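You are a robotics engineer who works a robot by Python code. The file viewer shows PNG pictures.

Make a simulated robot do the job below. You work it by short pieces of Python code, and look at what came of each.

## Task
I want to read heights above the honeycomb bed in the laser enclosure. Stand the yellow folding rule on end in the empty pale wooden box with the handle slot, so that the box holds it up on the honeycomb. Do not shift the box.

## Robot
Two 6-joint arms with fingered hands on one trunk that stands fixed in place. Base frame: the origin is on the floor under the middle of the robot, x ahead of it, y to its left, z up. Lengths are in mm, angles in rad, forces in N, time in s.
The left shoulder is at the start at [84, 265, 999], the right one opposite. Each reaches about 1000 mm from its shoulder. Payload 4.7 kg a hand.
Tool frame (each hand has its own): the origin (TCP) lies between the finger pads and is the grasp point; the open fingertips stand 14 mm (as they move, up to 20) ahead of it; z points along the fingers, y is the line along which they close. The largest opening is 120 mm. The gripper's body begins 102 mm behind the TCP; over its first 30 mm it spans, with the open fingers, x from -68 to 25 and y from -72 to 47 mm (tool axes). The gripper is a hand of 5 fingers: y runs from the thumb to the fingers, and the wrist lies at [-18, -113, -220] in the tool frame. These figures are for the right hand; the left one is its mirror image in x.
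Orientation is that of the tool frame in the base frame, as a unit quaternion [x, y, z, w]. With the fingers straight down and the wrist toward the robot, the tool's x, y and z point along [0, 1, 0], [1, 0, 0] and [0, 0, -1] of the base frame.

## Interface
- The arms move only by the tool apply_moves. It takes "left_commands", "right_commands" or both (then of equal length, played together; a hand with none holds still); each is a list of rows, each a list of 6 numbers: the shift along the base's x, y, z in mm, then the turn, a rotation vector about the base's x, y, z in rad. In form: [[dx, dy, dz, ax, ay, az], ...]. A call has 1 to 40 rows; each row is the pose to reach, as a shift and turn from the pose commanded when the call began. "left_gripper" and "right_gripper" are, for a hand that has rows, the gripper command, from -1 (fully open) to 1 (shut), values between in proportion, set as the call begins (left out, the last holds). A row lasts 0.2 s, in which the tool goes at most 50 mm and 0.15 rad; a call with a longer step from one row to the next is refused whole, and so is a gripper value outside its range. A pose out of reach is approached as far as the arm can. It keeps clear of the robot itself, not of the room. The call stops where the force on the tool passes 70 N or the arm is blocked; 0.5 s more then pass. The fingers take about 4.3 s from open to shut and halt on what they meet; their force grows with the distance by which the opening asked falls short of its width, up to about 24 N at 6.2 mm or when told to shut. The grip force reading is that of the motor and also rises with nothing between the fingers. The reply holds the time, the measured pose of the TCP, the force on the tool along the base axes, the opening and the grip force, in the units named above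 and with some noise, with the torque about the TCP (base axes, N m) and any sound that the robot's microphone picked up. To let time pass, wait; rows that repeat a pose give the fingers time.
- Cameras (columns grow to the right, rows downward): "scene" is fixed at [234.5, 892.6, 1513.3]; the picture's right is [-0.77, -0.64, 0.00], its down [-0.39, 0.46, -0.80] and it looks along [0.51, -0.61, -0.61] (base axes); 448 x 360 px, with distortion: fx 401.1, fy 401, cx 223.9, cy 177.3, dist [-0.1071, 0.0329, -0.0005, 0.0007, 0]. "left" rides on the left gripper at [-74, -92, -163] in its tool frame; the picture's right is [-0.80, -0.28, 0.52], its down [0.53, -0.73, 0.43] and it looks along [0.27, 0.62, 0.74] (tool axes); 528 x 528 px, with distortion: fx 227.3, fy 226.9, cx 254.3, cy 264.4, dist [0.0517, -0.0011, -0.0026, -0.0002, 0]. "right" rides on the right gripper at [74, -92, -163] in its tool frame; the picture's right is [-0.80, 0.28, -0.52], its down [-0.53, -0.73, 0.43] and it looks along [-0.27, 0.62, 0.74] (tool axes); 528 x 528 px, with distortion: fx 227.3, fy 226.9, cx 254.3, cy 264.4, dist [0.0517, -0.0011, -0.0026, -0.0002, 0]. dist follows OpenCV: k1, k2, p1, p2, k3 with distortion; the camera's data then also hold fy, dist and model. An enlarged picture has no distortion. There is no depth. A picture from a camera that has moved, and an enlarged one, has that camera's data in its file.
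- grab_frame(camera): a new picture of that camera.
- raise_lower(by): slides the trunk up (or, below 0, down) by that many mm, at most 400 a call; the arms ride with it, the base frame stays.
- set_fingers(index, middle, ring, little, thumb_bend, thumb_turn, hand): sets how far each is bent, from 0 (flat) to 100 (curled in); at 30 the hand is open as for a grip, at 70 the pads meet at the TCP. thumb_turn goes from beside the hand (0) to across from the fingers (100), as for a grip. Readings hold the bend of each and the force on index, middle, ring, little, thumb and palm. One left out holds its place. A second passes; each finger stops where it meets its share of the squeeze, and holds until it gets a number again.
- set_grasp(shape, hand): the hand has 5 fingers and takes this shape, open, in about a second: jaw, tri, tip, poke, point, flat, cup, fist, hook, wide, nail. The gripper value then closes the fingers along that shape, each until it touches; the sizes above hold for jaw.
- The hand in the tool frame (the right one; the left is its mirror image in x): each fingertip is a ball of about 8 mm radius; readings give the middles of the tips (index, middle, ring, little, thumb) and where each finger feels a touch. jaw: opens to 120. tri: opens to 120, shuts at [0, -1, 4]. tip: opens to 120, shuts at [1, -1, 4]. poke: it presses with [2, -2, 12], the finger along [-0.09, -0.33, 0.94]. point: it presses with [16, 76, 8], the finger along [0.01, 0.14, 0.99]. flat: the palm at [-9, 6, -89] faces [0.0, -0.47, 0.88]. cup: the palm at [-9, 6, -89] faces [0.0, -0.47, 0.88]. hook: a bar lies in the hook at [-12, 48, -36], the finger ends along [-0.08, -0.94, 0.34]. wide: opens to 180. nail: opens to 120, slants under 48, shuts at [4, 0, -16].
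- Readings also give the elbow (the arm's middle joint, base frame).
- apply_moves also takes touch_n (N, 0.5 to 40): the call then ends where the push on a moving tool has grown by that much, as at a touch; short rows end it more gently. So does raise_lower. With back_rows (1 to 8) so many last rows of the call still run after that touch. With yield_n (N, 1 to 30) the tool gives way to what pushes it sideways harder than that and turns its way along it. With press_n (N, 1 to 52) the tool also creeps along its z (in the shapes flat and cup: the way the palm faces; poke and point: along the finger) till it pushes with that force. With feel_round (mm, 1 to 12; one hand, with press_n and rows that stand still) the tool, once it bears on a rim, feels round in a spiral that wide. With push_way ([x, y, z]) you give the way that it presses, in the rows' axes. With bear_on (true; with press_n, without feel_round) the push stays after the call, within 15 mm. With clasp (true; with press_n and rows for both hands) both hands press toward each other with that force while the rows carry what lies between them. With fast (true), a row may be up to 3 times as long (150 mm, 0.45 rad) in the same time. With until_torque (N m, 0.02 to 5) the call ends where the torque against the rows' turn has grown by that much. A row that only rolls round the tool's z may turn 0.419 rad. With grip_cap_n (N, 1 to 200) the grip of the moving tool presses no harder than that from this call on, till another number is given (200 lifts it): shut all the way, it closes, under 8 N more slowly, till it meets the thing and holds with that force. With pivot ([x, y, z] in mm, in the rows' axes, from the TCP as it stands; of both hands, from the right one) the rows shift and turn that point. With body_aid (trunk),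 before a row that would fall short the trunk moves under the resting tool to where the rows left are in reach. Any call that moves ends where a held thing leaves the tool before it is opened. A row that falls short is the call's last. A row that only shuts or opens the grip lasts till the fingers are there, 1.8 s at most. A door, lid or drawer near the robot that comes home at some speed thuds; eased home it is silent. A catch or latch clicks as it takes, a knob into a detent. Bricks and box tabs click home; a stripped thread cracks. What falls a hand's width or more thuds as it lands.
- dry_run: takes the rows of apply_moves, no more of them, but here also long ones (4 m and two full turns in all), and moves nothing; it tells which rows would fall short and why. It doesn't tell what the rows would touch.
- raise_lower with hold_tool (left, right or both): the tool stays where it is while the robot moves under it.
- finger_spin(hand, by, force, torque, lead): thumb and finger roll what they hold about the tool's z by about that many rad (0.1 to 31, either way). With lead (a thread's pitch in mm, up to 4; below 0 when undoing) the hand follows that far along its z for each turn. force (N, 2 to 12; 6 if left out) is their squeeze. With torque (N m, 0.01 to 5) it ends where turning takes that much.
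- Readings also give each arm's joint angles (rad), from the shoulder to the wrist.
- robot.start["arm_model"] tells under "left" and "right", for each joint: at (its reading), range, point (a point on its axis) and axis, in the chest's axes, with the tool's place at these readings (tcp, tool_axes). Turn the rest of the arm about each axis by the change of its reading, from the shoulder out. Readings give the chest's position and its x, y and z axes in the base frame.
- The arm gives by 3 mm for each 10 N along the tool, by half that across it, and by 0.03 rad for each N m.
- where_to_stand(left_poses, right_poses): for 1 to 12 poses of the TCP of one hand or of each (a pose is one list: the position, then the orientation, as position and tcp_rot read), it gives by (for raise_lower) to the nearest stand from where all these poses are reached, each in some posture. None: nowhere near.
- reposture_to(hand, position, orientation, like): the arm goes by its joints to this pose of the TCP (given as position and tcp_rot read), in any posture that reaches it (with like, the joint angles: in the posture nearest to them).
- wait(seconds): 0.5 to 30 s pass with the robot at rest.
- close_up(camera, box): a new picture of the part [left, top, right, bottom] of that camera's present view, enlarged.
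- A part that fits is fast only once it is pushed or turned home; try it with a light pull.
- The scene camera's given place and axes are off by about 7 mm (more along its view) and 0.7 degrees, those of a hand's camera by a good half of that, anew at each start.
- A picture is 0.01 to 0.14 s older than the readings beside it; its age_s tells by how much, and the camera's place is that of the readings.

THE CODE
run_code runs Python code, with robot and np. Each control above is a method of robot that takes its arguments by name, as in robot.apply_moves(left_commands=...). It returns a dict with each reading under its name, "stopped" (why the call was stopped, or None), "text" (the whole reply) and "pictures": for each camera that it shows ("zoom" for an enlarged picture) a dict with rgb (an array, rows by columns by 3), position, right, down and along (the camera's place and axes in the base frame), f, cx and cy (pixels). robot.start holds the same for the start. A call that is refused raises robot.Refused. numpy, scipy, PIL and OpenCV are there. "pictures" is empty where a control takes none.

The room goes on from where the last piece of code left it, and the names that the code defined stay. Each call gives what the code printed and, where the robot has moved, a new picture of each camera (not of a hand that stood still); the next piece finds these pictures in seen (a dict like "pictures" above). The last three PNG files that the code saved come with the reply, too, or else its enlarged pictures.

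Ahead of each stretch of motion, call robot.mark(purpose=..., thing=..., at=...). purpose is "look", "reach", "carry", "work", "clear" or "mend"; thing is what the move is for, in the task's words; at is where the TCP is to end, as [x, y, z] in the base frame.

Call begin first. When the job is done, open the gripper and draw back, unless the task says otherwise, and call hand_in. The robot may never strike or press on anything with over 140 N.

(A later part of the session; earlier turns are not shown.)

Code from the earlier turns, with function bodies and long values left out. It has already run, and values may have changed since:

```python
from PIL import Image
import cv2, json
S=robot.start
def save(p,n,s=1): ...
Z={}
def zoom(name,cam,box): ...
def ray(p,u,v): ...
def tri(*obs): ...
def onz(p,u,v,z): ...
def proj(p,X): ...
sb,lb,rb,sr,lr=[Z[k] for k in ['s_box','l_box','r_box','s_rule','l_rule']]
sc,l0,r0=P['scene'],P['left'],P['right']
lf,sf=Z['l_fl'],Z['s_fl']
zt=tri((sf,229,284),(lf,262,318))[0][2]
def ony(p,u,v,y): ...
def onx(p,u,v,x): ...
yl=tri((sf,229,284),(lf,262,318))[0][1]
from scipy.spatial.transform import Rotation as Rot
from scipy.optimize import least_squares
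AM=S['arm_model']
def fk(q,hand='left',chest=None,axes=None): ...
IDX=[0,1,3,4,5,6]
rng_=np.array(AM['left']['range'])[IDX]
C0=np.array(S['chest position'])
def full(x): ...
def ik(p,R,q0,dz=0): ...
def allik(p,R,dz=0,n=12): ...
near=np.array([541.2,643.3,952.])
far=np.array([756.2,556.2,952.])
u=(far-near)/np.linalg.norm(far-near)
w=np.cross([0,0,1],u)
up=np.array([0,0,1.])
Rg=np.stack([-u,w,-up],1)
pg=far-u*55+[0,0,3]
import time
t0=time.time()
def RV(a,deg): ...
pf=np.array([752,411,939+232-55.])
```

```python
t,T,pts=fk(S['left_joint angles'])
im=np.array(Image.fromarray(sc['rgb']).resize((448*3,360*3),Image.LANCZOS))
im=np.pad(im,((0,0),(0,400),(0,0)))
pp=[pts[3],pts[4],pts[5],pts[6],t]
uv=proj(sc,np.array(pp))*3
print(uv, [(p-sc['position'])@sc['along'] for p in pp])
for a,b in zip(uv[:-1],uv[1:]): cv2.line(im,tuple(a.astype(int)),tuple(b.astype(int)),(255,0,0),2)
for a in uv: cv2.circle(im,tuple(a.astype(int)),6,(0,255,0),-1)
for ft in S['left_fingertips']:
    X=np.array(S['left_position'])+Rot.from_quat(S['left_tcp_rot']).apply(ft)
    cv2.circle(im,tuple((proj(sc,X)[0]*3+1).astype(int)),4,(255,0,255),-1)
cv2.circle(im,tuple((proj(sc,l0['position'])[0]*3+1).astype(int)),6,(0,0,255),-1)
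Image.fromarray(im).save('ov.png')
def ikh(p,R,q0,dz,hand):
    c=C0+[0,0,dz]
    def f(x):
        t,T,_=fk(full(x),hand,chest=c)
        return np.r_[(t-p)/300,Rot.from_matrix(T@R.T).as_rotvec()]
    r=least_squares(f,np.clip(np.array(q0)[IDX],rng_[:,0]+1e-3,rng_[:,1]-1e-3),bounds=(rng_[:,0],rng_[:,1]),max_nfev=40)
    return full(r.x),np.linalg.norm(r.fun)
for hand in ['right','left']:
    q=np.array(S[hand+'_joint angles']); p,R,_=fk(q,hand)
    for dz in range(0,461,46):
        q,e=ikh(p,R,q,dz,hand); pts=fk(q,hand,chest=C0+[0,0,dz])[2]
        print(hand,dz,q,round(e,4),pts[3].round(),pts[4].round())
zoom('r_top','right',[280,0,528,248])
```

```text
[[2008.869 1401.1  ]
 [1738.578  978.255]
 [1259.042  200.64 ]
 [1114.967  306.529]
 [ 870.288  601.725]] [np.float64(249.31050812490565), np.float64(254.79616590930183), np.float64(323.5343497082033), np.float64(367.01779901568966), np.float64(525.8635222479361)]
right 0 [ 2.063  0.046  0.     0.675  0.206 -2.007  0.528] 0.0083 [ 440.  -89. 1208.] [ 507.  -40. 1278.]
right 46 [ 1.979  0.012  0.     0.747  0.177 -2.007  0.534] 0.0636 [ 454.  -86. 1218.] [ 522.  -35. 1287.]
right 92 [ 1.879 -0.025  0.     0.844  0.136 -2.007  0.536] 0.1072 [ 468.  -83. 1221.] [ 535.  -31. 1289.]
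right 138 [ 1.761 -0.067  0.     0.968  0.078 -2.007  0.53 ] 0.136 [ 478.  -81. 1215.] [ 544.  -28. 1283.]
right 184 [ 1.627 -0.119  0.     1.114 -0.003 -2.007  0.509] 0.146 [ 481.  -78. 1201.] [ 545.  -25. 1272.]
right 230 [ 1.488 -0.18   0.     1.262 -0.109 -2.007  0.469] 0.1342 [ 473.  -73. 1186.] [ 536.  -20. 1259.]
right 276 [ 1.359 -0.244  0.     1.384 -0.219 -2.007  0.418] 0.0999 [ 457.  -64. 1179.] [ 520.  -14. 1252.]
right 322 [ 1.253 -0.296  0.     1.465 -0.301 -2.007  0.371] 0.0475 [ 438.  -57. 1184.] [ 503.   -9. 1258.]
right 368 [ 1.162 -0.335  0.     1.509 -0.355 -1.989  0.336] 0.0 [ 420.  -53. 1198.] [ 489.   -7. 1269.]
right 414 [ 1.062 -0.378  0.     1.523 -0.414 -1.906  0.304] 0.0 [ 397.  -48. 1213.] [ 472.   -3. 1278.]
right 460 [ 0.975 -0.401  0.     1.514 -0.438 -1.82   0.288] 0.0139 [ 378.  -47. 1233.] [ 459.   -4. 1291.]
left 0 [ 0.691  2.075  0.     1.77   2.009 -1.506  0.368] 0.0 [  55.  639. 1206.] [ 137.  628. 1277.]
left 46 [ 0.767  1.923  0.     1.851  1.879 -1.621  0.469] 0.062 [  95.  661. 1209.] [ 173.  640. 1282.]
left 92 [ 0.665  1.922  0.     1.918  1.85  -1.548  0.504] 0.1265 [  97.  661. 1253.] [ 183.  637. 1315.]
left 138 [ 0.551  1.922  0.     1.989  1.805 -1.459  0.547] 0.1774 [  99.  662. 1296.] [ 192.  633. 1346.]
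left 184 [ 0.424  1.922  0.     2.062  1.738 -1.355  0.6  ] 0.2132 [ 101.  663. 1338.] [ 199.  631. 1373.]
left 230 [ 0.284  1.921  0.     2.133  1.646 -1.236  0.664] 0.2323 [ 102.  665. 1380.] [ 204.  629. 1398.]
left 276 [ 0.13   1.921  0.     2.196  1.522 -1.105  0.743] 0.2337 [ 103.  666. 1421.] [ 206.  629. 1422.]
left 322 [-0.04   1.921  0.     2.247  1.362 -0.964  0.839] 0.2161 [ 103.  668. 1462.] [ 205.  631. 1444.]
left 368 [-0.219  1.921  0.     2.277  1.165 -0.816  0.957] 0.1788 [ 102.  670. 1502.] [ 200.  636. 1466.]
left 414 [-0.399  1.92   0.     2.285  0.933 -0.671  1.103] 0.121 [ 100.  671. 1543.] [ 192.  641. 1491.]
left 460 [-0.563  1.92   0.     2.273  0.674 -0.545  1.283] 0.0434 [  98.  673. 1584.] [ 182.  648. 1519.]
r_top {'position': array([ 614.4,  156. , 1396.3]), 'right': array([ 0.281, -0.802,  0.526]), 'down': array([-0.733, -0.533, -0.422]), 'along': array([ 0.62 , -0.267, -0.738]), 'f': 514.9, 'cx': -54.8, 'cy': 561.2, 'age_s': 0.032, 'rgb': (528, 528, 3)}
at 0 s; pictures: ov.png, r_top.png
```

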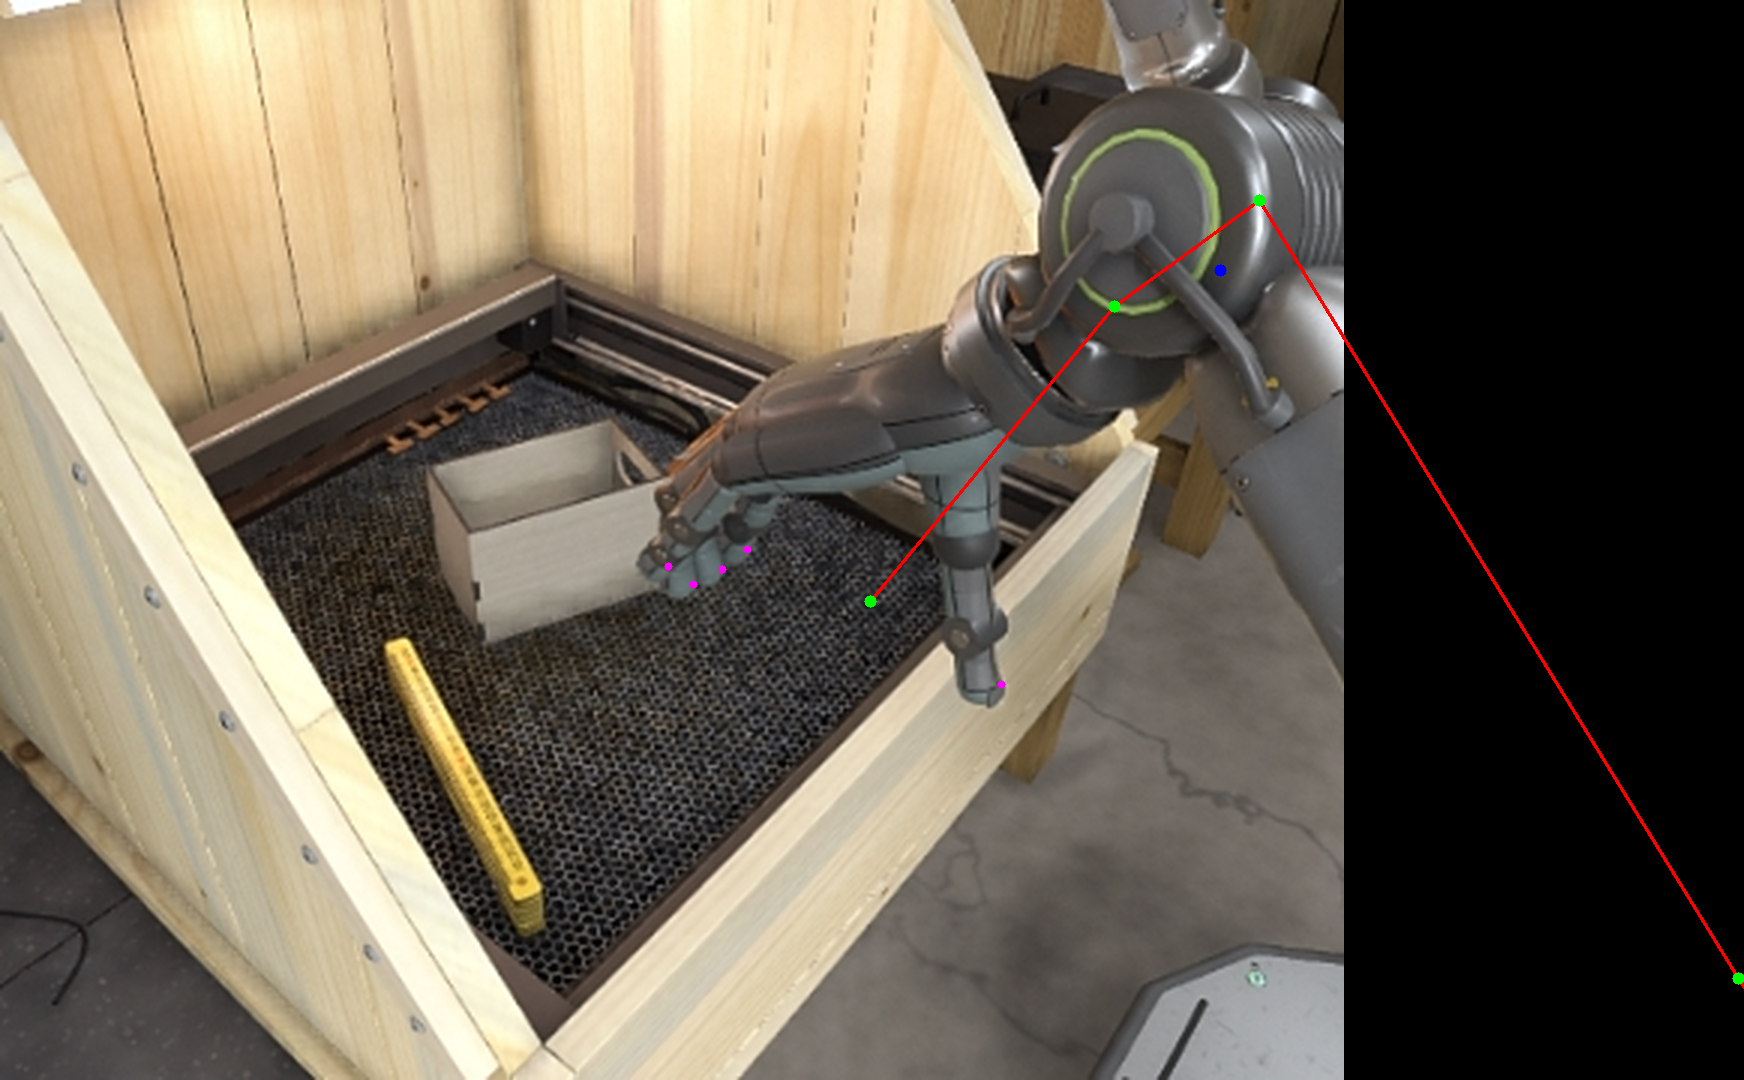

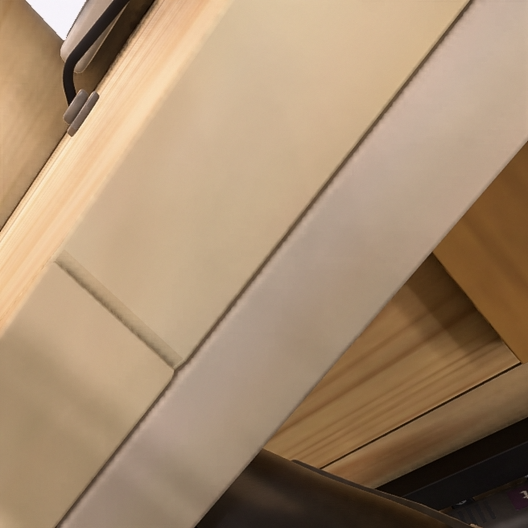

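```python
def dbox(P,lo,hi):
    return np.linalg.norm(np.maximum(np.maximum(np.array(lo)-P,P-np.array(hi)),0),axis=1)
def dside(P,y0,y1):
    # sloped side wall
    n=np.array([-np.sin(np.radians(53.5)),np.cos(np.radians(53.5))])
    ds=np.maximum(np.maximum((P[:,[0,2]]-[433,1063])@n,415-P[:,0]),0)
    dy=np.maximum(np.maximum(y0-P[:,1],P[:,1]-y1),0)
    return np.hypot(ds,dy)
def seg(a,b,n=25): return a+np.linspace(0,1,n)[:,None]*(b-a)
def clear(q,dz):
    t,T,pts=fk(q,chest=C0+[0,0,dz])
    d=pts[4]-pts[5]; d/=np.linalg.norm(d)
    fa=seg(pts[5],pts[5]+d*325,60); ua=seg(pts[1],pts[3]); hd=seg(pts[5],t+T@[15,20,-80])
    out=[]
    for Pn in (ua,fa,hd):
        out.append(min(dbox(Pn,[415,130,700],[433,752,1063]).min(),dside(Pn,733,765).min(),dside(Pn,120,152).min(),dbox(Pn,[690,120,1380],[1060,765,1440]).min()))
    return np.round(out)
qg0=np.array([0.68,0.45,0,0.92,-0.26,-1.53,1.01]);qf0=np.array([0.2,0.37,0,1.74,-0.26,-0.69,2.03])
for dz in [400,460]:
  for ph in [15,20,25]:
    R=RV(w,ph)@Rg; pg=far-u*50+[0,0,5]
    q,e=ik(pg,R,qg0,dz); print('G',dz,ph,round(e,3),clear(q,dz),q)
    for psi in [0,-10]:
        Rf=RV(u,-7)@RV(up,psi)@RV(w,-90)@R
        pf=np.array([778,477,939+182.])
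        q,e=ik(pf,Rf,qf0,dz); print('   F',psi,round(e,3),clear(q,dz),q)
```

```text
G 400 15 0.0 [ 81.  50. 142.] [ 0.698  0.488  0.     1.054 -0.24  -1.675  0.953]
   F 0 0.0 [187.  53. 152.] [ 0.298  0.595  0.     1.726  0.043 -0.816  2.078]
   F -10 0.0 [197.  60. 148.] [ 0.284  0.674  0.     1.654  0.342 -0.637  1.875]
G 400 20 0.0 [ 86.  57. 144.] [ 0.747  0.468  0.     0.955 -0.301 -1.684  0.913]
   F 0 0.0 [178.  62. 169.] [ 0.323  0.614  0.     1.739  0.106 -0.915  1.997]
   F -10 0.0 [190.  71. 165.] [ 0.307  0.692  0.     1.67   0.382 -0.741  1.811]
G 400 25 0.0 [ 98.  69. 147.] [ 0.801  0.448  0.     0.839 -0.363 -1.68   0.881]
   F 0 0.0 [168.  70. 187.] [ 0.352  0.629  0.     1.745  0.156 -1.014  1.923]
   F -10 0.0 [182.  80. 183.] [ 0.334  0.707  0.     1.68   0.413 -0.844  1.751]
G 460 15 0.0 [129.  96. 142.] [ 0.69   0.449  0.     0.902 -0.269 -1.527  1.015]
   F 0 0.0 [204.  72. 152.] [ 0.262  0.529  0.     1.616 -0.025 -0.671  2.08 ]
   F -10 0.0 [213.  78. 148.] [ 0.256  0.604  0.     1.542  0.332 -0.503  1.803]
G 460 20 0.0 [140. 109. 144.] [ 0.75   0.431  0.     0.781 -0.327 -1.528  0.987]
   F 0 0.0 [198.  83. 169.] [ 0.282  0.547  0.     1.637  0.044 -0.773  1.987]
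   F -10 0.0 [209.  89. 165.] [ 0.273  0.621  0.     1.566  0.362 -0.612  1.744]
G 460 25 0.0 [160. 128. 147.] [ 0.823  0.414  0.     0.624 -0.385 -1.509  0.973]
   F 0 0.0 [191.  92. 187.] [ 0.306  0.562  0.     1.651  0.097 -0.876  1.908]
   F -10 0.0 [203. 100. 183.] [ 0.295  0.636  0.     1.583  0.384 -0.719  1.691]
at 0 s; pictures: none, as the robot has not moved
```

```python
from scipy.spatial.transform import Slerp
def fkJ(q,hand,c):
    m=AM[hand]; R=np.eye(3); t=np.zeros(3); Ps=[];As=[]
    for i in IDX:
        p=np.array(m['point'][i]); a=np.array(m['axis'][i]); a=a/np.linalg.norm(a)
        Ps.append(R@p+t);As.append(R@a)
        Ri=cv2.Rodrigues(a*(q[i]-m['at'][i]))[0]
        t=R@(p-Ri@p)+t; R=R@Ri
    tcp=R@np.array(m['tcp'])+t; T=R@np.array(m['tool_axes']).T
    A=np.array(S['chest axes']).T; As=np.array(As);Ps=np.array(Ps)
    J=np.vstack([A@np.cross(As,tcp-Ps).T/300,A@As.T])
    return A@tcp+c,A@T,J
def ikf(p,R,q0,dz,hand='left'):
    q=np.array(q0,float);c=C0+[0,0,dz]
    for k in range(12):
        t,T,J=fkJ(q,hand,c)
        e=np.r_[(p-t)/300,cv2.Rodrigues(R@T.T)[0].ravel()]
        if np.linalg.norm(e)<1e-3:break
        dq=J.T@np.linalg.solve(J@J.T+1e-4*np.eye(6),e)
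        dq*=min(1,.3/np.abs(dq).max())
        q[IDX]=np.clip(q[IDX]+dq,rng_[:,0],rng_[:,1])
    return q,np.linalg.norm(e)
def lin(p0,R0,p1,R1,n):
    rv=cv2.Rodrigues(R1@R0.T)[0].ravel()
    return [(p0+(p1-p0)*s,cv2.Rodrigues(rv*s)[0]@R0) for s in np.linspace(0,1,n+1)[1:]]
def follow(path,q,verbose=False):
    mc=999;mm=9;mj=0;tot=0
    for p,R,dz in path:
        q1,e=ikf(p,R,q,dz)
        if e>5e-3:
            if verbose: print('fail',p,dz,q1,e)
            return None
        mj=max(mj,np.abs(q1-q).max());tot+=np.abs(q1-q).sum();q=q1
        c=clear(q,dz);mc=min(mc,c.min());mm=min(mm,(q[IDX]-rng_[:,0]).min(),(rng_[:,1]-q[IDX]).min())
        if verbose:
            pts=fk(q,chest=C0+[0,0,dz])[2];print(p.round(),round(dz),q.round(2),c,pts[3].round(),pts[5].round())
    return q,mc,mm,mj,tot
p0=np.array(S['left_position']);R0=Rot.from_quat(S['left_tcp_rot']).as_matrix();q0=np.array(S['left_joint angles'])
RG=RV(w,20)@Rg; pg=far-u*50+[0,0,5]; ppre=pg+[0,0,90]
rs=np.random.RandomState(1);res=[];t0=time.time()
while time.time()-t0<40:
    pA=np.array([rs.uniform(520,760),rs.uniform(430,640),rs.uniform(1120,1200)])
    yaw=rs.uniform(0,70);pit=rs.uniform(-50,10);rol=rs.uniform(-20,35)
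    RA=RV([0,1,0],pit)@RV([1,0,0],rol)@RV(up,yaw)@R0
    path=[(p,R,0) for p,R in lin(p0,R0,pA,RA,10)]+[(pA,RA,d) for d in np.linspace(0,460,11)[1:]]+[(p,R,460) for p,R in lin(pA,RA,ppre,RG,6)]
    r=follow(path,q0)
    if r is None: continue
    L=np.linalg.norm(pA-p0)+np.linalg.norm(ppre-pA); An=Rot.from_matrix(RA@R0.T).magnitude()+Rot.from_matrix(RG@RA.T).magnitude()
    res.append((L/300+An,pA.round(),round(yaw),round(pit),round(rol),r[1],round(r[2],2),round(r[3],2),round(r[4],1)))
print(len(res))
for r in sorted([r for r in res if r[5]>75 and r[6]>.08],key=lambda r:r[0])[:20]: print(r)
```

```text
24
(np.float64(2.6255000147880683), array([ 578.,  534., 1157.]), 19, -17, -7, np.float64(101.0), np.float64(0.19), np.float64(0.33), np.float64(11.0))
(np.float64(2.68524569818735), array([ 597.,  584., 1134.]), 26, -23, 0, np.float64(107.0), np.float64(0.25), np.float64(0.31), np.float64(10.8))
(np.float64(2.864375647111478), array([ 617.,  552., 1135.]), 16, -26, -11, np.float64(106.0), np.float64(0.26), np.float64(0.33), np.float64(10.9))
(np.float64(3.1233747273771675), array([ 638.,  540., 1123.]), 43, -36, -8, np.float64(103.0), np.float64(0.26), np.float64(0.3), np.float64(10.7))
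(np.float64(3.146867191063012), array([ 590.,  546., 1147.]), 56, -29, -20, np.float64(98.0), np.float64(0.21), np.float64(0.3), np.float64(11.7))
(np.float64(3.1528575903967004), array([ 569.,  524., 1182.]), 56, -28, -16, np.float64(94.0), np.float64(0.13), np.float64(0.33), np.float64(12.2))
(np.float64(3.281171717313538), array([ 612.,  498., 1146.]), 42, -38, -14, np.float64(104.0), np.float64(0.23), np.float64(0.35), np.float64(11.9))
(np.float64(3.5837948573693295), array([ 678.,  601., 1178.]), 6, -44, -1, np.float64(105.0), np.float64(0.26), np.float64(0.38), np.float64(10.8))
(np.float64(3.598810404718065), array([ 663.,  554., 1169.]), 2, -38, -19, np.float64(105.0), np.float64(0.26), np.float64(0.78), np.float64(11.8))
(np.float64(3.6718479964177413), array([ 653.,  448., 1124.]), 0, -39, -14, np.float64(94.0), np.float64(0.26), np.float64(0.38), np.float64(11.0))
(np.float64(3.730197955292001), array([ 682.,  593., 1146.]), 62, -48, -15, np.float64(86.0), np.float64(0.26), np.float64(0.27), np.float64(11.0))
(np.float64(3.7478843250979406), array([ 647.,  459., 1172.]), 16, -44, -19, np.float64(102.0), np.float64(0.26), np.float64(0.39), np.float64(11.2))
at 0 s; pictures: none, as the robot has not moved
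```

```python
pA=np.array([600,555,1135.]);RA=RV([0,1,0],-23)@RV([1,0,0],-6)@RV(up,30)@R0
path=[(p,R,0) for p,R in lin(p0,R0,pA,RA,8)]+[(pA,RA,d) for d in np.linspace(0,460,11)[1:]]+[(p,R,460) for p,R in lin(pA,RA,ppre,RG,6)]+[(pg,RG,460)]
follow(path,q0,True)
def rows(poses,pc,Rc):
    return [[float(x) for x in np.r_[p-pc,Rot.from_matrix(R@Rc.T).as_rotvec()]] for p,R in poses]
def ease(p0,R0,p1,R1,n):
    rv=cv2.Rodrigues(R1@R0.T)[0].ravel(); s=np.linspace(0,1,n+1)[1:]; s=s*s*(3-2*s)
    return [(p0+(p1-p0)*k,cv2.Rodrigues(rv*k)[0]@R0) for k in s]
pr0=np.array(S['right_position']);Rr0=Rot.from_quat(S['right_tcp_rot']).as_matrix()
for d,pit in [([-120,-150,0],0),([-120,-150,-40],0),([-100,-200,0],0),([-100,-200,0],-10),([-120,-200,0],-20)]:
    q=np.array(S['right_joint angles']);o=[]
    for p,R in lin(pr0,Rr0,pr0+d,RV([0,1,0],pit)@Rr0,6):
        q,e=ikf(p,R,q,0,'right');o.append((round(e,3),round(q[5],2)))
    print(d,pit,np.array(o).T,q)
L=rows(ease(p0,R0,pA,RA,12),p0,R0)
Rr=rows(ease(pr0,Rr0,pr0+[-100,-200,0],RV([0,1,0],-15)@Rr0,12),pr0,Rr0)
print(robot.dry_run(left_commands=L,right_commands=Rr)['text'])
```

```text
[ 449.  536. 1163.] 0 [ 0.65  2.07  0.    1.77  1.96 -1.43  0.43] [331. 317. 183.] [  60.  640. 1204.] [ 325.  552. 1377.]
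[ 470.  539. 1159.] 0 [ 0.59  2.09  0.    1.78  1.93 -1.34  0.5 ] [332. 307. 183.] [  60.  636. 1211.] [ 336.  552. 1367.]
[ 492.  542. 1155.] 0 [ 0.51  2.12  0.    1.78  1.91 -1.23  0.57] [333. 297. 175.] [  59.  630. 1221.] [ 347.  552. 1357.]
[ 514.  544. 1151.] 0 [ 0.44  2.15  0.    1.78  1.89 -1.11  0.64] [335. 286. 167.] [  60.  622. 1233.] [ 359.  550. 1346.]
[ 535.  547. 1147.] 0 [ 0.35  2.19  0.    1.78  1.87 -1.    0.73] [336. 274. 159.] [  62.  612. 1248.] [ 372.  548. 1334.]
[ 557.  550. 1143.] 0 [ 0.27  2.24  0.    1.78  1.84 -0.88  0.83] [338. 261. 154.] [  68.  600. 1264.] [ 385.  545. 1323.]
[ 578.  552. 1139.] 0 [ 0.18  2.29  0.    1.78  1.8  -0.77  0.95] [340. 248. 150.] [  76.  586. 1280.] [ 399.  542. 1311.]
[ 600.  555. 1135.] 0 [ 0.09  2.35  0.    1.77  1.75 -0.67  1.09] [338. 236. 147.] [  88.  570. 1296.] [ 414.  537. 1299.]
[ 600.  555. 1135.] 46 [ 0.08  2.26  0.    1.87  1.55 -0.67  1.24] [340. 236. 147.] [  92.  594. 1315.] [ 414.  537. 1299.]
[ 600.  555. 1135.] 92 [ 0.05  2.19  0.    1.94  1.36 -0.68  1.38] [343. 236. 147.] [  98.  614. 1335.] [ 414.  537. 1299.]
[ 600.  555. 1135.] 138 [-0.02  2.14  0.    2.    1.18 -0.66  1.52] [351. 236. 147.] [ 105.  626. 1363.] [ 414.  537. 1299.]
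[ 600.  555. 1135.] 184 [-0.15  2.16  0.    2.04  0.96 -0.6   1.74] [366. 236. 147.] [ 118.  624. 1409.] [ 414.  537. 1299.]
[ 600.  555. 1135.] 230 [-0.33  2.23  0.    2.07  0.64 -0.52  2.1 ] [387. 236. 147.] [ 143.  609. 1469.] [ 414.  537. 1299.]
[ 600.  555. 1135.] 276 [-0.53  2.33  0.    2.07  0.23 -0.5   2.56] [413. 236. 147.] [ 184.  588. 1526.] [ 414.  537. 1299.]
[ 600.  555. 1135.] 322 [-0.73  2.44  0.    2.06 -0.1  -0.58  2.97] [442. 236. 147.] [ 234.  564. 1571.] [ 414.  537. 1299.]
fail [ 600.  555. 1135.] 368.0 [-0.913  2.551  0.     2.035 -0.294 -0.692  3.002] 0.24368621450415515
[-120, -150, 0] 0 [[ 0.183  0.34   0.485  0.625  0.758  0.88 ]
 [-2.01  -2.01  -2.01  -2.01  -2.01  -2.01 ]] [ 1.898  0.267  0.     1.522  0.531 -2.007  0.699]
[-120, -150, -40] 0 [[ 0.197  0.364  0.519  0.67   0.816  0.947]
 [-2.01  -2.01  -2.01  -2.01  -2.01  -2.01 ]] [ 1.822  0.248  0.     1.657  0.561 -2.007  0.755]
[-100, -200, 0] 0 [[ 0.186  0.341  0.48   0.608  0.723  0.819]
 [-2.01  -2.01  -2.01  -2.01  -2.01  -2.01 ]] [ 1.852  0.358  0.     1.51   0.561 -2.007  0.629]
[-100, -200, 0] -10 [[ 0.192  0.343  0.475  0.596  0.705  0.795]
 [-2.01  -2.01  -2.01  -2.01  -2.01  -2.01 ]] [ 1.804  0.342  0.     1.7    0.466 -2.007  0.596]
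[-120, -200, 0] -20 [[ 0.212  0.371  0.509  0.638  0.76   0.862]
 [-2.01  -2.01  -2.01  -2.01  -2.01  -2.01 ]] [ 1.784  0.326  0.     1.936  0.399 -2.007  0.593]
right hand would fall short: row 1, 2, 3, 4, 5, 6, 7, 8, 9, 10, 11, 12 (row 1: joint 5 at its end (1 is at the shoulder); short by 4.0 mm and 0.0 rad; no clear posture reaches the last pose from here; with body_aid the robot looks for a place from which the rows are in reach)
left fingertips at the last pose, as now bent (base frame): [[659.0, 582.0, 1154.0], [651.0, 599.0, 1148.0], [641.0, 617.0, 1147.0], [623.0, 634.0, 1162.0], [543.0, 520.0, 1114.0]]
right fingertips at the last pose, as now bent (base frame): [[670.0, -114.0, 1248.0], [670.0, -134.0, 1247.0], [670.0, -154.0, 1252.0], [662.0, -172.0, 1273.0], [537.0, -121.0, 1213.0]]
at 0 s; pictures: scene
```

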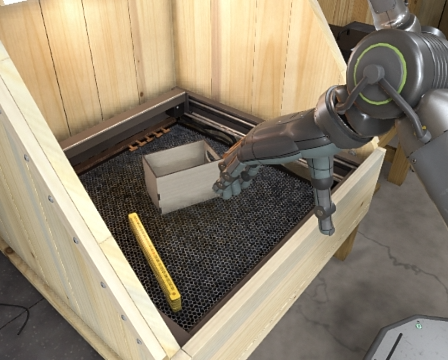

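```python
def sv(q,hand='left'):
    J=fkJ(q,hand,C0)[2]; return np.linalg.svd(J)[1][-1]*np.sign(np.linalg.det(J))
qpre,e=ikf(ppre,RG,qg0,460);print(qpre,e,sv(qpre),sv(q0))
for s in np.linspace(0,1,11):
    q=q0+(qpre-q0)*s;t,T,pts=fk(q);print(round(s,1),round(sv(q),3),t.round(),np.degrees(Rot.from_matrix(T@R0.T).as_rotvec()).round(),pts[3].round(),pts[5].round(),clear(q,0))
print('final',sv(np.array([0.282,0.547,0,1.637,0.044,-0.773,1.987])))
print([ (q,sv(q)) for q in allik(p0,R0,0,25)])
qr=np.array(S['right_joint angles'])
for dq in [[0,.2,0,0,0,0,0],[0,.3,0,0,0,.1,0],[-.2,.3,0,.3,0,.2,0]]:
    t,T,pts=fk(qr+dq,'right');print(dq,t.round(),np.degrees(Rot.from_matrix(T@Rr0.T).as_rotvec()).round(),sv(qr+dq,'right'),sv(qr,'right'))
```

```text
[ 0.757  0.486  0.     1.02  -0.291 -1.751  0.879] 0.0007806238034530955 0.35822133159047864 -0.08945164992266323
0.0 -0.089 [ 424.  530. 1170.] [ 0. -0. -0.] [  55.  639. 1206.] [ 311.  548. 1390.] [330. 331. 188.]
0.1 0.004 [ 477.  585. 1145.] [-1. -3.  7.] [  98.  662. 1159.] [ 349.  592. 1358.] [324. 276. 139.]
0.2 0.096 [ 527.  634. 1107.] [-2. -5. 15.] [ 142.  675. 1110.] [ 392.  628. 1316.] [277. 211.  77.]
0.3 0.181 [ 574.  674. 1057.] [-3. -6. 23.] [ 185.  677. 1058.] [ 439.  654. 1264.] [230. 139.  34.]
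0.4 0.256 [616. 704. 996.] [-4. -5. 31.] [ 227.  669. 1006.] [ 487.  669. 1206.] [188.  66.   3.]
0.5 0.318 [651. 719. 926.] [-4. -3. 40.] [267. 650. 955.] [ 537.  670. 1141.] [148.   0.   0.]
0.6 0.363 [679. 719. 851.] [-2. -0. 47.] [304. 621. 906.] [ 584.  656. 1072.] [111.   0.   0.]
0.7 0.388 [698. 704. 776.] [ 1.  3. 54.] [336. 583. 860.] [ 629.  626. 1001.] [79.  0.  3.]
0.8 0.395 [709. 674. 704.] [ 5.  7. 60.] [363. 536. 819.] [668. 581. 931.] [52.  0. 36.]
0.9 0.384 [713. 630. 640.] [11. 10. 64.] [384. 483. 783.] [699. 521. 863.] [31.  0. 84.]
1.0 0.358 [710. 575. 587.] [18. 12. 67.] [398. 424. 753.] [721. 448. 800.] [ 17.   0. 145.]
final 0.4063885227318481
[(array([ 0.693,  2.059,  0.   ,  1.766,  1.995, -1.516,  0.37 ]), np.float64(-0.07999741203538652)), (array([ 0.989,  1.786,  0.   ,  1.783, -1.341,  1.842, -2.659]), np.float64(-0.07857748452878832)), (array([ 0.99 ,  1.786,  0.   ,  1.783,  1.8  , -1.843,  0.483]), np.float64(0.07894793327650504))]
[0, 0.2, 0, 0, 0, 0, 0] [ 735.  -51. 1295.] [  5.  -3. -10.] -0.22073885003631277 -0.21982591931621848
[0, 0.3, 0, 0, 0, 0.1, 0] [ 761. -113. 1334.] [ 10. -10. -13.] -0.21945965786989924 -0.21982591931621848
[-0.2, 0.3, 0, 0.3, 0, 0.2, 0] [ 804. -122. 1302.] [ 11. -21. -10.] -0.34564501662609404 -0.21982591931621848
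at 0 s; pictures: none, as the robot has not moved
```

```python
def evalB(pB,RB,verbose=False):
    q=qpre.copy();ms=9;mc=999;mm=9
    path=[(p,R,460) for p,R in lin(ppre,RG,pB,RB,5)]+[(pB,RB,d) for d in np.linspace(460,0,11)[1:]]
    for p,R,dz in path:
        q,e=ikf(p,R,q,dz)
        if e>5e-3: return None
        ms=min(ms,sv(q));mc=min(mc,clear(q,dz).min());mm=min(mm,(q[IDX]-rng_[:,0]).min(),(rng_[:,1]-q[IDX]).min())
        if verbose:
            pts=fk(q,chest=C0+[0,0,dz])[2];print(p.round(),round(dz),q.round(2),round(sv(q),2),clear(q,dz),pts[3].round(),pts[5].round())
    dev=0
    for s in np.linspace(0,1,9):
        qq=q0+(q-q0)*s;t=fk(qq)[0];dev=max(dev,np.linalg.norm(t-(p0+(pB-p0)*s)));mc=min(mc,clear(qq,0).min())
        if verbose: print('J',t.round(),clear(qq,0))
    return q,round(ms,3),mc,round(mm,2),round(dev)
rs=np.random.RandomState(2);res=[];t0=time.time()
while time.time()-t0<40:
    pB=np.array([rs.uniform(500,740),rs.uniform(450,620),rs.uniform(1110,1180)])
    yaw=rs.uniform(10,70);pit=rs.uniform(-40,5);rol=rs.uniform(-15,25)
    RB=RV([0,1,0],pit)@RV([1,0,0],rol)@RV(up,yaw)@R0
    r=evalB(pB,RB)
    if r is None: continue
    L=np.linalg.norm(pB-p0)+np.linalg.norm(ppre-pB); An=Rot.from_matrix(RB@R0.T).magnitude()+Rot.from_matrix(RG@RB.T).magnitude()
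    res.append((round(float(L/300+An),2),pB.round(),round(yaw),round(pit),round(rol))+tuple(float(x) for x in r[1:]))
print(len(res))
for r in sorted([r for r in res if r[5]>.13 and r[6]>80 and r[7]>.1],key=lambda r:r[0])[:15]: print(r)
for d,rv in [([0,-150,30],[8,-12,-12]),([-30,-150,30],[10,-15,-12]),([-60,-150,30],[15,-22,-12]),([-100,-150,30],[15,-35,-12])]:
    q=qr.copy();o=[]
    for p,R in lin(pr0,Rr0,pr0+d,Rot.from_rotvec(np.radians(rv)).as_matrix()@Rr0,6):
        q,e=ikf(p,R,q,0,'right');o.append((round(e,3),round(q[5],2)))
    print(d,rv,np.array(o).T,q)
```

```text
731
(2.4, array([ 611.,  582., 1112.]), 11, -10, 4, 0.236, 82.0, 0.16, 33.0)
(2.51, array([ 606.,  531., 1115.]), 16, -12, -7, 0.224, 87.0, 0.18, 31.0)
(2.53, array([ 594.,  543., 1134.]), 22, -17, 1, 0.188, 97.0, 0.12, 33.0)
(2.54, array([ 612.,  568., 1126.]), 28, -16, -2, 0.22, 87.0, 0.13, 32.0)
(2.55, array([ 620.,  609., 1118.]), 26, -12, -7, 0.237, 87.0, 0.17, 33.0)
(2.57, array([ 610.,  583., 1118.]), 17, -18, 0, 0.158, 107.0, 0.27, 19.0)
(2.58, array([ 589.,  494., 1127.]), 13, -11, -9, 0.213, 84.0, 0.12, 34.0)
(2.59, array([ 608.,  600., 1124.]), 13, -17, 10, 0.174, 105.0, 0.27, 23.0)
(2.62, array([ 608.,  587., 1157.]), 13, -8, -13, 0.215, 90.0, 0.12, 41.0)
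(2.62, array([ 612.,  611., 1113.]), 30, -16, -5, 0.187, 91.0, 0.26, 22.0)
(2.63, array([ 613.,  545., 1150.]), 17, -16, -8, 0.201, 94.0, 0.2, 32.0)
(2.65, array([ 611.,  612., 1140.]), 10, -14, 17, 0.222, 85.0, 0.16, 34.0)
(2.65, array([ 625.,  564., 1141.]), 20, -17, -8, 0.214, 96.0, 0.26, 29.0)
(2.66, array([ 567.,  522., 1121.]), 24, -23, 10, 0.149, 98.0, 0.12, 38.0)
(2.67, array([ 625.,  612., 1156.]), 16, -18, 6, 0.209, 94.0, 0.24, 31.0)
[0, -150, 30] [8, -12, -12] [[ 0.083  0.147  0.197  0.235  0.265  0.287]
 [-2.01  -2.01  -2.01  -2.01  -2.01  -2.01 ]] [ 1.834  0.234  0.     1.271  0.152 -2.007  0.621]
[-30, -150, 30] [10, -15, -12] [[ 0.113  0.198  0.266  0.322  0.369  0.407]
 [-2.01  -2.01  -2.01  -2.01  -2.01  -2.01 ]] [ 1.807  0.234  0.     1.45   0.165 -2.007  0.671]
[-60, -150, 30] [15, -22, -12] [[ 0.144  0.244  0.322  0.385  0.438  0.481]
 [-2.01  -2.01  -2.01  -2.01  -2.01  -2.01 ]] [ 1.758  0.233  0.     1.696  0.172 -2.007  0.76 ]
[-100, -150, 30] [15, -35, -12] [[ 0.18   0.296  0.383  0.453  0.509  0.554]
 [-2.01  -2.01  -2.01  -2.01  -2.01  -2.01 ]] [ 1.721  0.139  0.     1.984 -0.109 -2.007  0.601]
at 0 s; pictures: none, as the robot has not moved
```

```python
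def level(p,yaw,pitch,f=400,W=1100,H=900,gamma=.6):
    a=np.array([np.cos(np.radians(yaw))*np.cos(np.radians(pitch)),np.sin(np.radians(yaw))*np.cos(np.radians(pitch)),np.sin(np.radians(pitch))])
    r=np.cross(a,up);r/=np.linalg.norm(r);d=np.cross(a,r)
    U,V=np.meshgrid((np.arange(W)-W/2)/f,(np.arange(H)-H/2)/f)
    D=a+U[...,None]*r+V[...,None]*d
    z=D@p['along'];x=(D@p['right'])/z;y=(D@p['down'])/z
    r2=x*x+y*y
    k=1+(p['dist'][0]*r2+p['dist'][1]*r2*r2 if 'dist' in p else 0)
    mx=(p['cx']+p['f']*x*k).astype('f4');my=(p['cy']+p['f']*y*k).astype('f4');mx[(z<.05)|(r2>6)]=-1
    im=cv2.remap(p['rgb'],mx,my,cv2.INTER_CUBIC)
    return (255*(im/255.)**gamma).astype('u1')
Image.fromarray(level(r0,-10,-10,f=500)).save('rl.png')
p=zoom('r_r','right',[390,50,528,280])
Image.fromarray(level(p,-30,0,f=900)).save('rl2.png')
p=zoom('s_r','scene',[300,0,448,110])
Image.fromarray(level(r0,-10,-10,f=500)).save('rl.png')
```

```text
r_r {'position': array([ 614.4,  156. , 1396.3]), 'right': array([ 0.281, -0.802,  0.526]), 'down': array([-0.733, -0.533, -0.422]), 'along': array([ 0.62 , -0.267, -0.738]), 'f': 551.7, 'cx': -101.4, 'cy': 490.1, 'age_s': 0.032, 'rgb': (528, 528, 3)}
s_r {'position': array([ 234.5,  892.6, 1513.3]), 'right': array([-0.767, -0.642,  0.   ]), 'down': array([-0.389,  0.465, -0.796]), 'along': array([ 0.511, -0.61 , -0.606]), 'f': 1132.3, 'cx': -216.4, 'cy': 537.7, 'age_s': 0.089, 'rgb': (358, 448, 3)}
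at 0 s; pictures: rl2.png, s_r.png, rl.png
```

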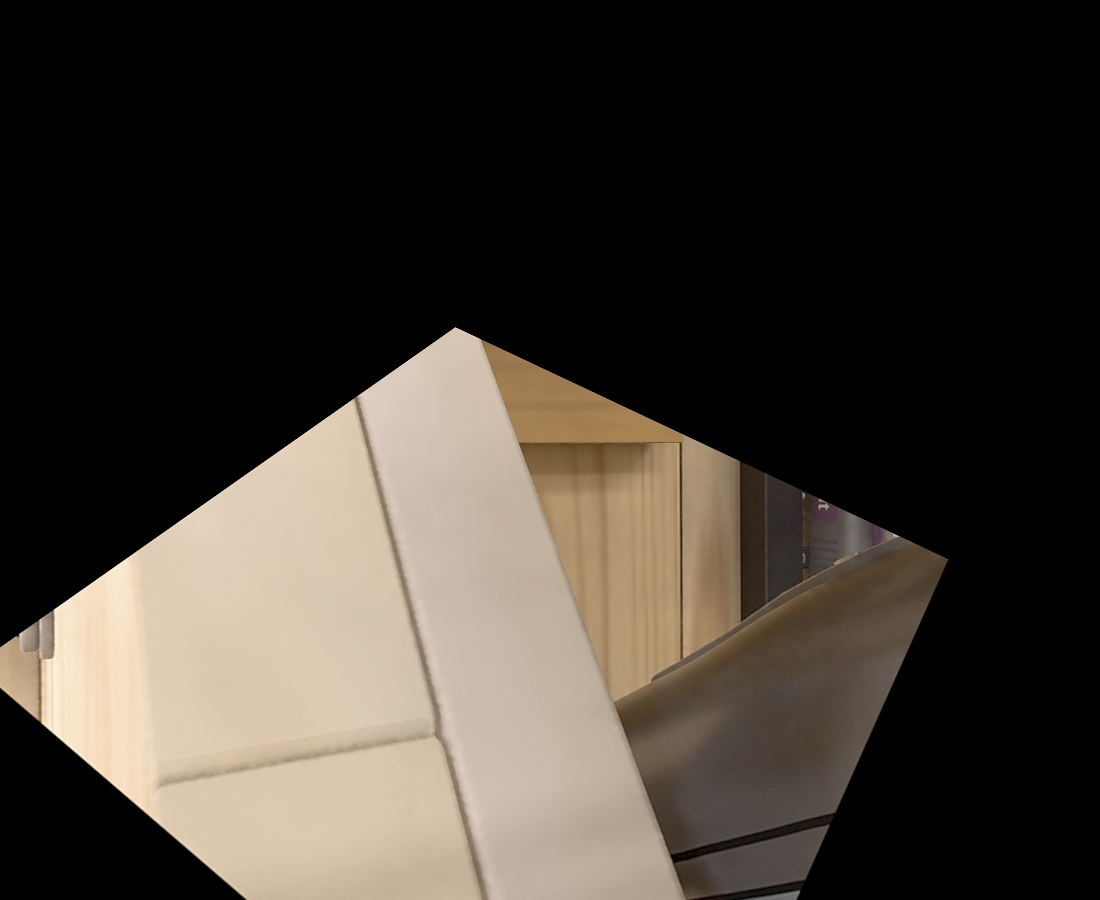

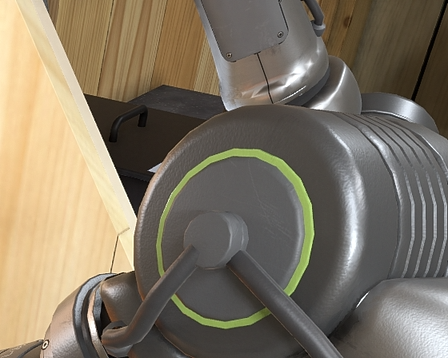

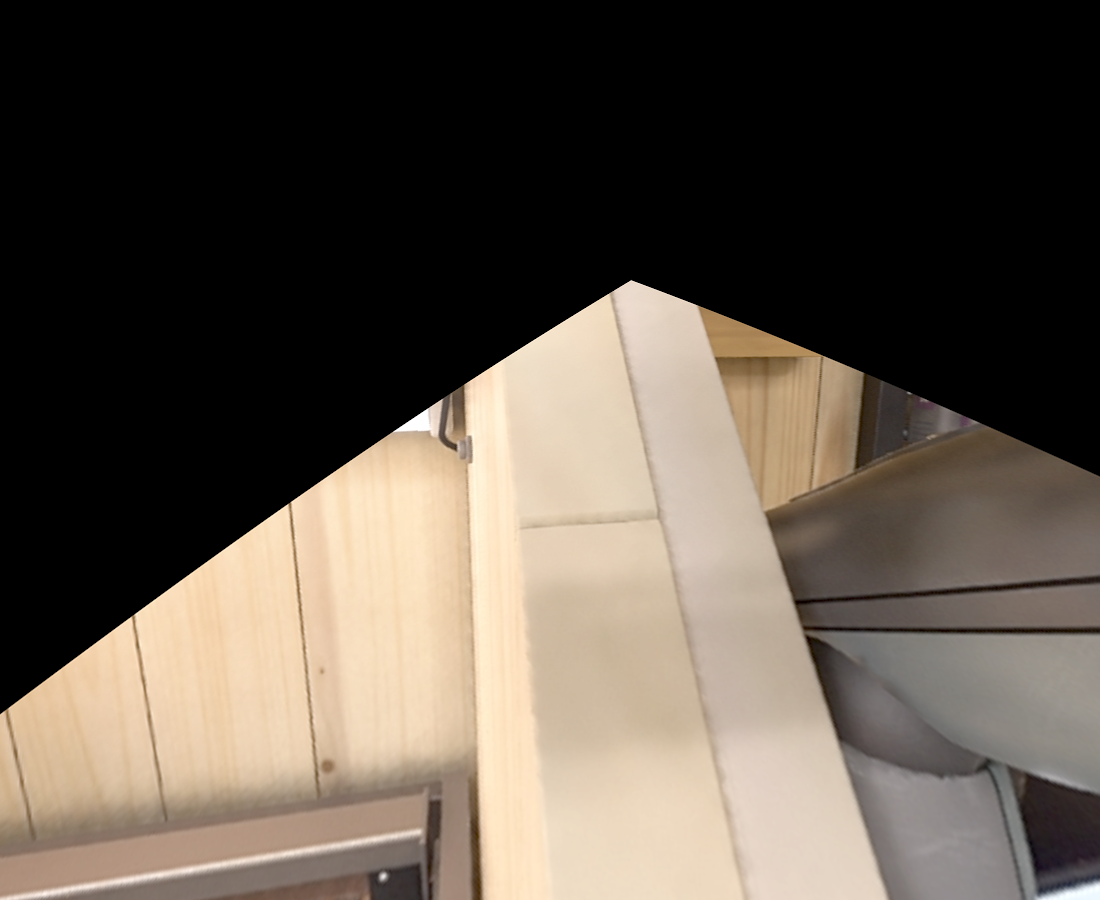

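```python
def ikpos(p,q0,hand):
    def f(x):
        q=full(x); return np.r_[(fk(q,hand)[0]-p)/10,(x-q0[IDX])]
    lo=rng_[:,0]+.08;hi=rng_[:,1]-.08
    return full(least_squares(f,np.clip(q0[IDX],lo+1e-3,hi-1e-3),bounds=(lo,hi)).x)
corn=np.array([[28,86,13],[28,-79,13],[28,60,-80],[25,-72,-130],[-68,86,0]])
for tgt in [[600,-120,1230],[580,-200,1230]]:
    q1=ikpos(np.array(tgt,float),qr,'right');print(q1)
    for s in np.linspace(0,1,7):
        q=qr+(q1-qr)*s;t,T,pts=fk(q,'right');c=t+corn@T.T
        print(t.round(),np.degrees(Rot.from_matrix(T@Rr0.T).as_rotvec()).round(),round(sv(q,'right'),2),'el',pts[3].round(),'wr',pts[5].round(),'max',c.max(0).round(),'cam',(t+T@[74,-92,-163]).round())
pB=np.array([615,575,1130.]);RB=RV([0,1,0],-17)@RV([1,0,0],-3)@RV(up,22)@R0
rB=evalB(pB,RB,True);print(rB)
```

```text
[ 1.562  0.606  0.     1.677  1.302 -1.927  0.487]
[ 701.   78. 1237.] [ 0. -0. -0.] -0.22 el [ 442.  -90. 1204.] wr [ 587.   59. 1457.] max [ 787.  106. 1367.] cam [ 609.  151. 1400.]
[ 710.   50. 1253.] [ 8. -2.  7.] -0.29 el [ 467. -135. 1189.] wr [ 593.  -11. 1464.] max [ 803.   89. 1382.] cam [ 605.   90. 1420.]
[ 708.   17. 1266.] [13. -5. 14.] -0.35 el [ 487. -183. 1170.] wr [ 590.  -78. 1463.] max [ 808.   66. 1389.] cam [ 592.   27. 1430.]
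[ 695.  -19. 1272.] [17. -8. 21.] -0.4 el [ 500. -231. 1149.] wr [ 579. -141. 1454.] max [ 800.   38. 1388.] cam [ 569.  -34. 1428.]
[ 673.  -55. 1269.] [ 19. -11.  28.] -0.44 el [ 507. -279. 1127.] wr [ 559. -196. 1439.] max [ 780.   10. 1377.] cam [ 539.  -90. 1416.]
[ 640.  -89. 1255.] [ 18. -14.  35.] -0.48 el [ 507. -328. 1104.] wr [ 533. -242. 1419.] max [ 749.  -18. 1358.] cam [ 502. -139. 1393.]
[ 601. -120. 1230.] [ 16. -15.  42.] -0.5 el [ 501. -375. 1081.] wr [ 501. -278. 1394.] max [ 709.  -42. 1331.] cam [ 461. -180. 1362.]
[ 1.519  0.796  0.     1.759  1.402 -1.927  0.493]
[ 701.   78. 1237.] [ 0. -0. -0.] -0.22 el [ 442.  -90. 1204.] wr [ 587.   59. 1457.] max [ 787.  106. 1367.] cam [ 609.  151. 1400.]
[ 714.   32. 1261.] [ 9. -3.  6.] -0.29 el [ 471. -149. 1191.] wr [ 596.  -31. 1470.] max [ 807.   71. 1389.] cam [ 609.   70. 1428.]
[ 714.  -19. 1279.] [15. -6. 12.] -0.35 el [ 490. -210. 1173.] wr [ 590. -117. 1471.] max [ 813.   28. 1400.] cam [ 595.  -11. 1441.]
[ 698.  -72. 1286.] [ 18. -11.  19.] -0.41 el [ 500. -272. 1152.] wr [ 572. -194. 1462.] max [ 802.  -18. 1399.] cam [ 567.  -86. 1438.]
[ 670. -122. 1282.] [ 19. -14.  25.] -0.45 el [ 500. -334. 1129.] wr [ 542. -258. 1445.] max [ 776.  -61. 1386.] cam [ 528. -151. 1422.]
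[ 629. -164. 1263.] [ 16. -17.  32.] -0.48 el [ 490. -394. 1107.] wr [ 504. -308. 1423.] max [ 737.  -97. 1363.] cam [ 482. -203. 1395.]
[ 581. -200. 1230.] [ 12. -18.  38.] -0.47 el [ 470. -451. 1087.] wr [ 461. -341. 1396.] max [ 688. -125. 1329.] cam [ 431. -242. 1358.]
[ 691.  575. 1064.] 460 [ 0.61  0.55  0.    1.35 -0.15 -1.75  0.81] 0.49 [138. 105. 105.] [ 346.  461. 1182.] [ 658.  458. 1280.]
[ 672.  575. 1080.] 460 [ 0.48  0.64  0.    1.58  0.03 -1.68  0.79] 0.51 [162. 124. 126.] [ 295.  503. 1172.] [ 597.  475. 1295.]
[ 653.  575. 1097.] 460 [ 0.35  0.76  0.    1.75  0.23 -1.55  0.8 ] 0.47 [209. 158. 140.] [ 242.  549. 1179.] [ 540.  498. 1304.]
[ 634.  575. 1113.] 460 [ 0.22  0.9   0.    1.86  0.43 -1.33  0.83] 0.44 [270. 198. 137.] [ 185.  596. 1204.] [ 488.  527. 1309.]
[ 615.  575. 1130.] 460 [ 0.08  1.05  0.    1.91  0.59 -1.04  0.84] 0.4 [338. 221. 132.] [ 131.  636. 1246.] [ 443.  561. 1309.]
[ 615.  575. 1130.] 414 [ 0.11  1.15  0.    1.95  0.66 -1.08  0.9 ] 0.38 [328. 221. 132.] [ 137.  654. 1238.] [ 443.  561. 1309.]
[ 615.  575. 1130.] 368 [ 0.15  1.25  0.    1.98  0.74 -1.11  0.94] 0.34 [321. 221. 132.] [ 143.  669. 1234.] [ 443.  561. 1309.]
[ 615.  575. 1130.] 322 [ 0.19  1.34  0.    1.99  0.83 -1.14  0.97] 0.29 [314. 221. 132.] [ 148.  679. 1230.] [ 443.  561. 1309.]
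[ 615.  575. 1130.] 276 [ 0.25  1.43  0.    1.99  0.93 -1.16  0.99] 0.25 [307. 220. 132.] [ 153.  685. 1223.] [ 443.  561. 1309.]
[ 615.  575. 1130.] 230 [ 0.32  1.5   0.    1.97  1.02 -1.19  0.98] 0.22 [297. 220. 132.] [ 157.  687. 1211.] [ 443.  561. 1309.]
[ 615.  575. 1130.] 184 [ 0.41  1.54  0.    1.94  1.1  -1.25  0.95] 0.2 [279. 214. 132.] [ 165.  685. 1189.] [ 444.  561. 1309.]
[ 615.  575. 1130.] 138 [ 0.53  1.54  0.    1.9   1.16 -1.34  0.9 ] 0.2 [252. 197. 132.] [ 180.  682. 1156.] [ 444.  561. 1309.]
[ 615.  575. 1130.] 92 [ 0.68  1.51  0.    1.84  1.18 -1.47  0.83] 0.21 [218. 172. 132.] [ 204.  675. 1117.] [ 444.  561. 1309.]
[ 615.  575. 1130.] 46 [ 0.84  1.46  0.    1.77  1.17 -1.61  0.76] 0.24 [180. 139. 132.] [ 236.  665. 1078.] [ 443.  561. 1309.]
[ 615.  575. 1130.] 0 [ 1.01  1.4   0.    1.69  1.12 -1.76  0.69] 0.26 [143. 103. 132.] [ 272.  649. 1044.] [ 443.  561. 1309.]
J [ 424.  530. 1170.] [330. 331. 188.]
J [ 444.  547. 1163.] [329. 309. 183.]
J [ 465.  561. 1157.] [322. 285. 169.]
J [ 488.  572. 1150.] [298. 258. 151.]
J [ 513.  579. 1144.] [268. 229. 137.]
J [ 538.  584. 1139.] [236. 198. 129.]
J [ 563.  584. 1135.] [205. 167. 126.]
J [ 589.  581. 1132.] [174. 135. 128.]
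J [ 615.  575. 1130.] [143. 103. 132.]
(array([ 1.01 ,  1.398,  0.   ,  1.69 ,  1.121, -1.756,  0.687]), np.float64(0.198), np.float64(103.0), np.float64(0.25), 27)
at 0 s; pictures: none, as the robot has not moved
```

```python
def ikpos2(p,q0,q5):
    def f(x):
        q=full(x); return np.r_[(fk(q,'right')[0]-p),(x-q0[IDX])*[1,1,1,2,1,1],(q[5]-q5)*100]
    return full(least_squares(f,q0[IDX]).x)
t_r0,T_r0,_=fk(qr,'right')
q=qr.copy();RP=[]
n=12
for k in np.linspace(0,1,n+1)[1:]:
    s=k*k*(3-2*k)
    q=ikpos2(t_r0+np.array([-110,-170,60])*s,q,-2.0+0.07*min(1,3*k))
    t,T,pts=fk(q,'right');c=t+corn@T.T
    RP.append((t-t_r0+pr0,T@T_r0.T@Rr0))
    print(t.round(),np.degrees(Rot.from_matrix(T@Rr0.T).as_rotvec()).round(),q.round(2),'el',pts[3].round(),'wr',pts[5].round(),'max',c.max(0).round(),'cam',(t+T@[74,-92,-163]).round())
Rr=rows(RP,pr0,Rr0)
print(np.abs(np.linalg.norm(np.diff(np.array(Rr)[:,3:],axis=0),axis=1)).max())
print(robot.dry_run(right_commands=Rr)['text'])
```

```text
[ 699.   74. 1238.] [-3.  3.  3.] [ 2.12  0.05  0.    0.54  0.22 -1.98  0.44] el [ 426.  -85. 1229.] wr [ 598.   65. 1465.] max [ 788.  110. 1370.] cam [ 612.  154. 1401.]
[ 693.   65. 1241.] [-6.  6.  3.] [ 2.18  0.06  0.    0.41  0.23 -1.97  0.39] el [ 411.  -83. 1251.] wr [ 603.   63. 1473.] max [ 783.  104. 1375.] cam [ 613.  150. 1405.]
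[ 684.   51. 1246.] [-7.  9.  3.] [ 2.25  0.08  0.    0.26  0.24 -1.95  0.34] el [ 393.  -82. 1274.] wr [ 605.   57. 1482.] max [ 773.   92. 1382.] cam [ 612.  141. 1411.]
[ 673.   33. 1252.] [-8. 11.  2.] [ 2.31  0.1   0.    0.12  0.24 -1.93  0.31] el [ 374.  -84. 1298.] wr [ 605.   45. 1491.] max [ 761.   75. 1389.] cam [ 610.  128. 1419.]
[ 660.   14. 1259.] [-8. 14.  1.] [ 2.36  0.12  0.    0.02  0.24 -1.93  0.28] el [ 358.  -89. 1317.] wr [ 603.   28. 1501.] max [ 746.   57. 1398.] cam [ 607.  111. 1427.]
[ 646.   -7. 1267.] [-8. 16. -0.] [ 2.41  0.15  0.   -0.08  0.24 -1.93  0.26] el [ 343.  -96. 1334.] wr [ 599.    8. 1510.] max [ 730.   37. 1407.] cam [ 602.   91. 1437.]
[ 633.  -29. 1274.] [-7. 18. -2.] [ 2.46  0.18  0.   -0.17  0.23 -1.93  0.24] el [ 329. -105. 1350.] wr [ 594.  -14. 1519.] max [ 715.   16. 1416.] cam [ 597.   69. 1446.]
[ 620.  -48. 1281.] [-7. 20. -3.] [ 2.49  0.21  0.   -0.24  0.23 -1.93  0.23] el [ 316. -114. 1364.] wr [ 589.  -36. 1527.] max [ 704.   -5. 1424.] cam [ 591.   48. 1456.]
[ 608.  -66. 1287.] [-5. 21. -3.] [ 2.52  0.24  0.   -0.3   0.23 -1.93  0.22] el [ 304. -124. 1376.] wr [ 583.  -57. 1534.] max [ 695.  -25. 1431.] cam [ 586.   28. 1464.]
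[ 599.  -80. 1292.] [-5. 22. -4.] [ 2.55  0.27  0.   -0.35  0.22 -1.93  0.21] el [ 296. -132. 1384.] wr [ 578.  -74. 1540.] max [ 687.  -41. 1437.] cam [ 581.   12. 1470.]
[ 593.  -89. 1296.] [-4. 23. -4.] [ 2.56  0.28  0.   -0.37  0.22 -1.93  0.2 ] el [ 290. -138. 1390.] wr [ 575.  -86. 1543.] max [ 682.  -51. 1441.] cam [ 577.    1. 1475.]
[ 591.  -92. 1297.] [-4. 23. -5.] [ 2.57  0.29  0.   -0.38  0.22 -1.93  0.2 ] el [ 288. -140. 1392.] wr [ 573.  -90. 1545.] max [ 680.  -55. 1442.] cam [ 576.   -3. 1476.]
0.06174268463265566
right hand would fall short: row 1, 2, 3, 4, 5, 6, 7, 8, 9, 10, 11, 12 (row 1: the arm would meet the robot's body; short by 2.0 mm and 0.052 rad; no clear posture reaches the last pose from here; with body_aid the robot looks for a place from which the rows are in reach)
right fingertips at the last pose, as now bent (base frame): [[654.0, -90.0, 1263.0], [653.0, -110.0, 1264.0], [654.0, -129.0, 1270.0], [660.0, -146.0, 1292.0], [529.0, -85.0, 1319.0]]
at 0 s; pictures: scene
```

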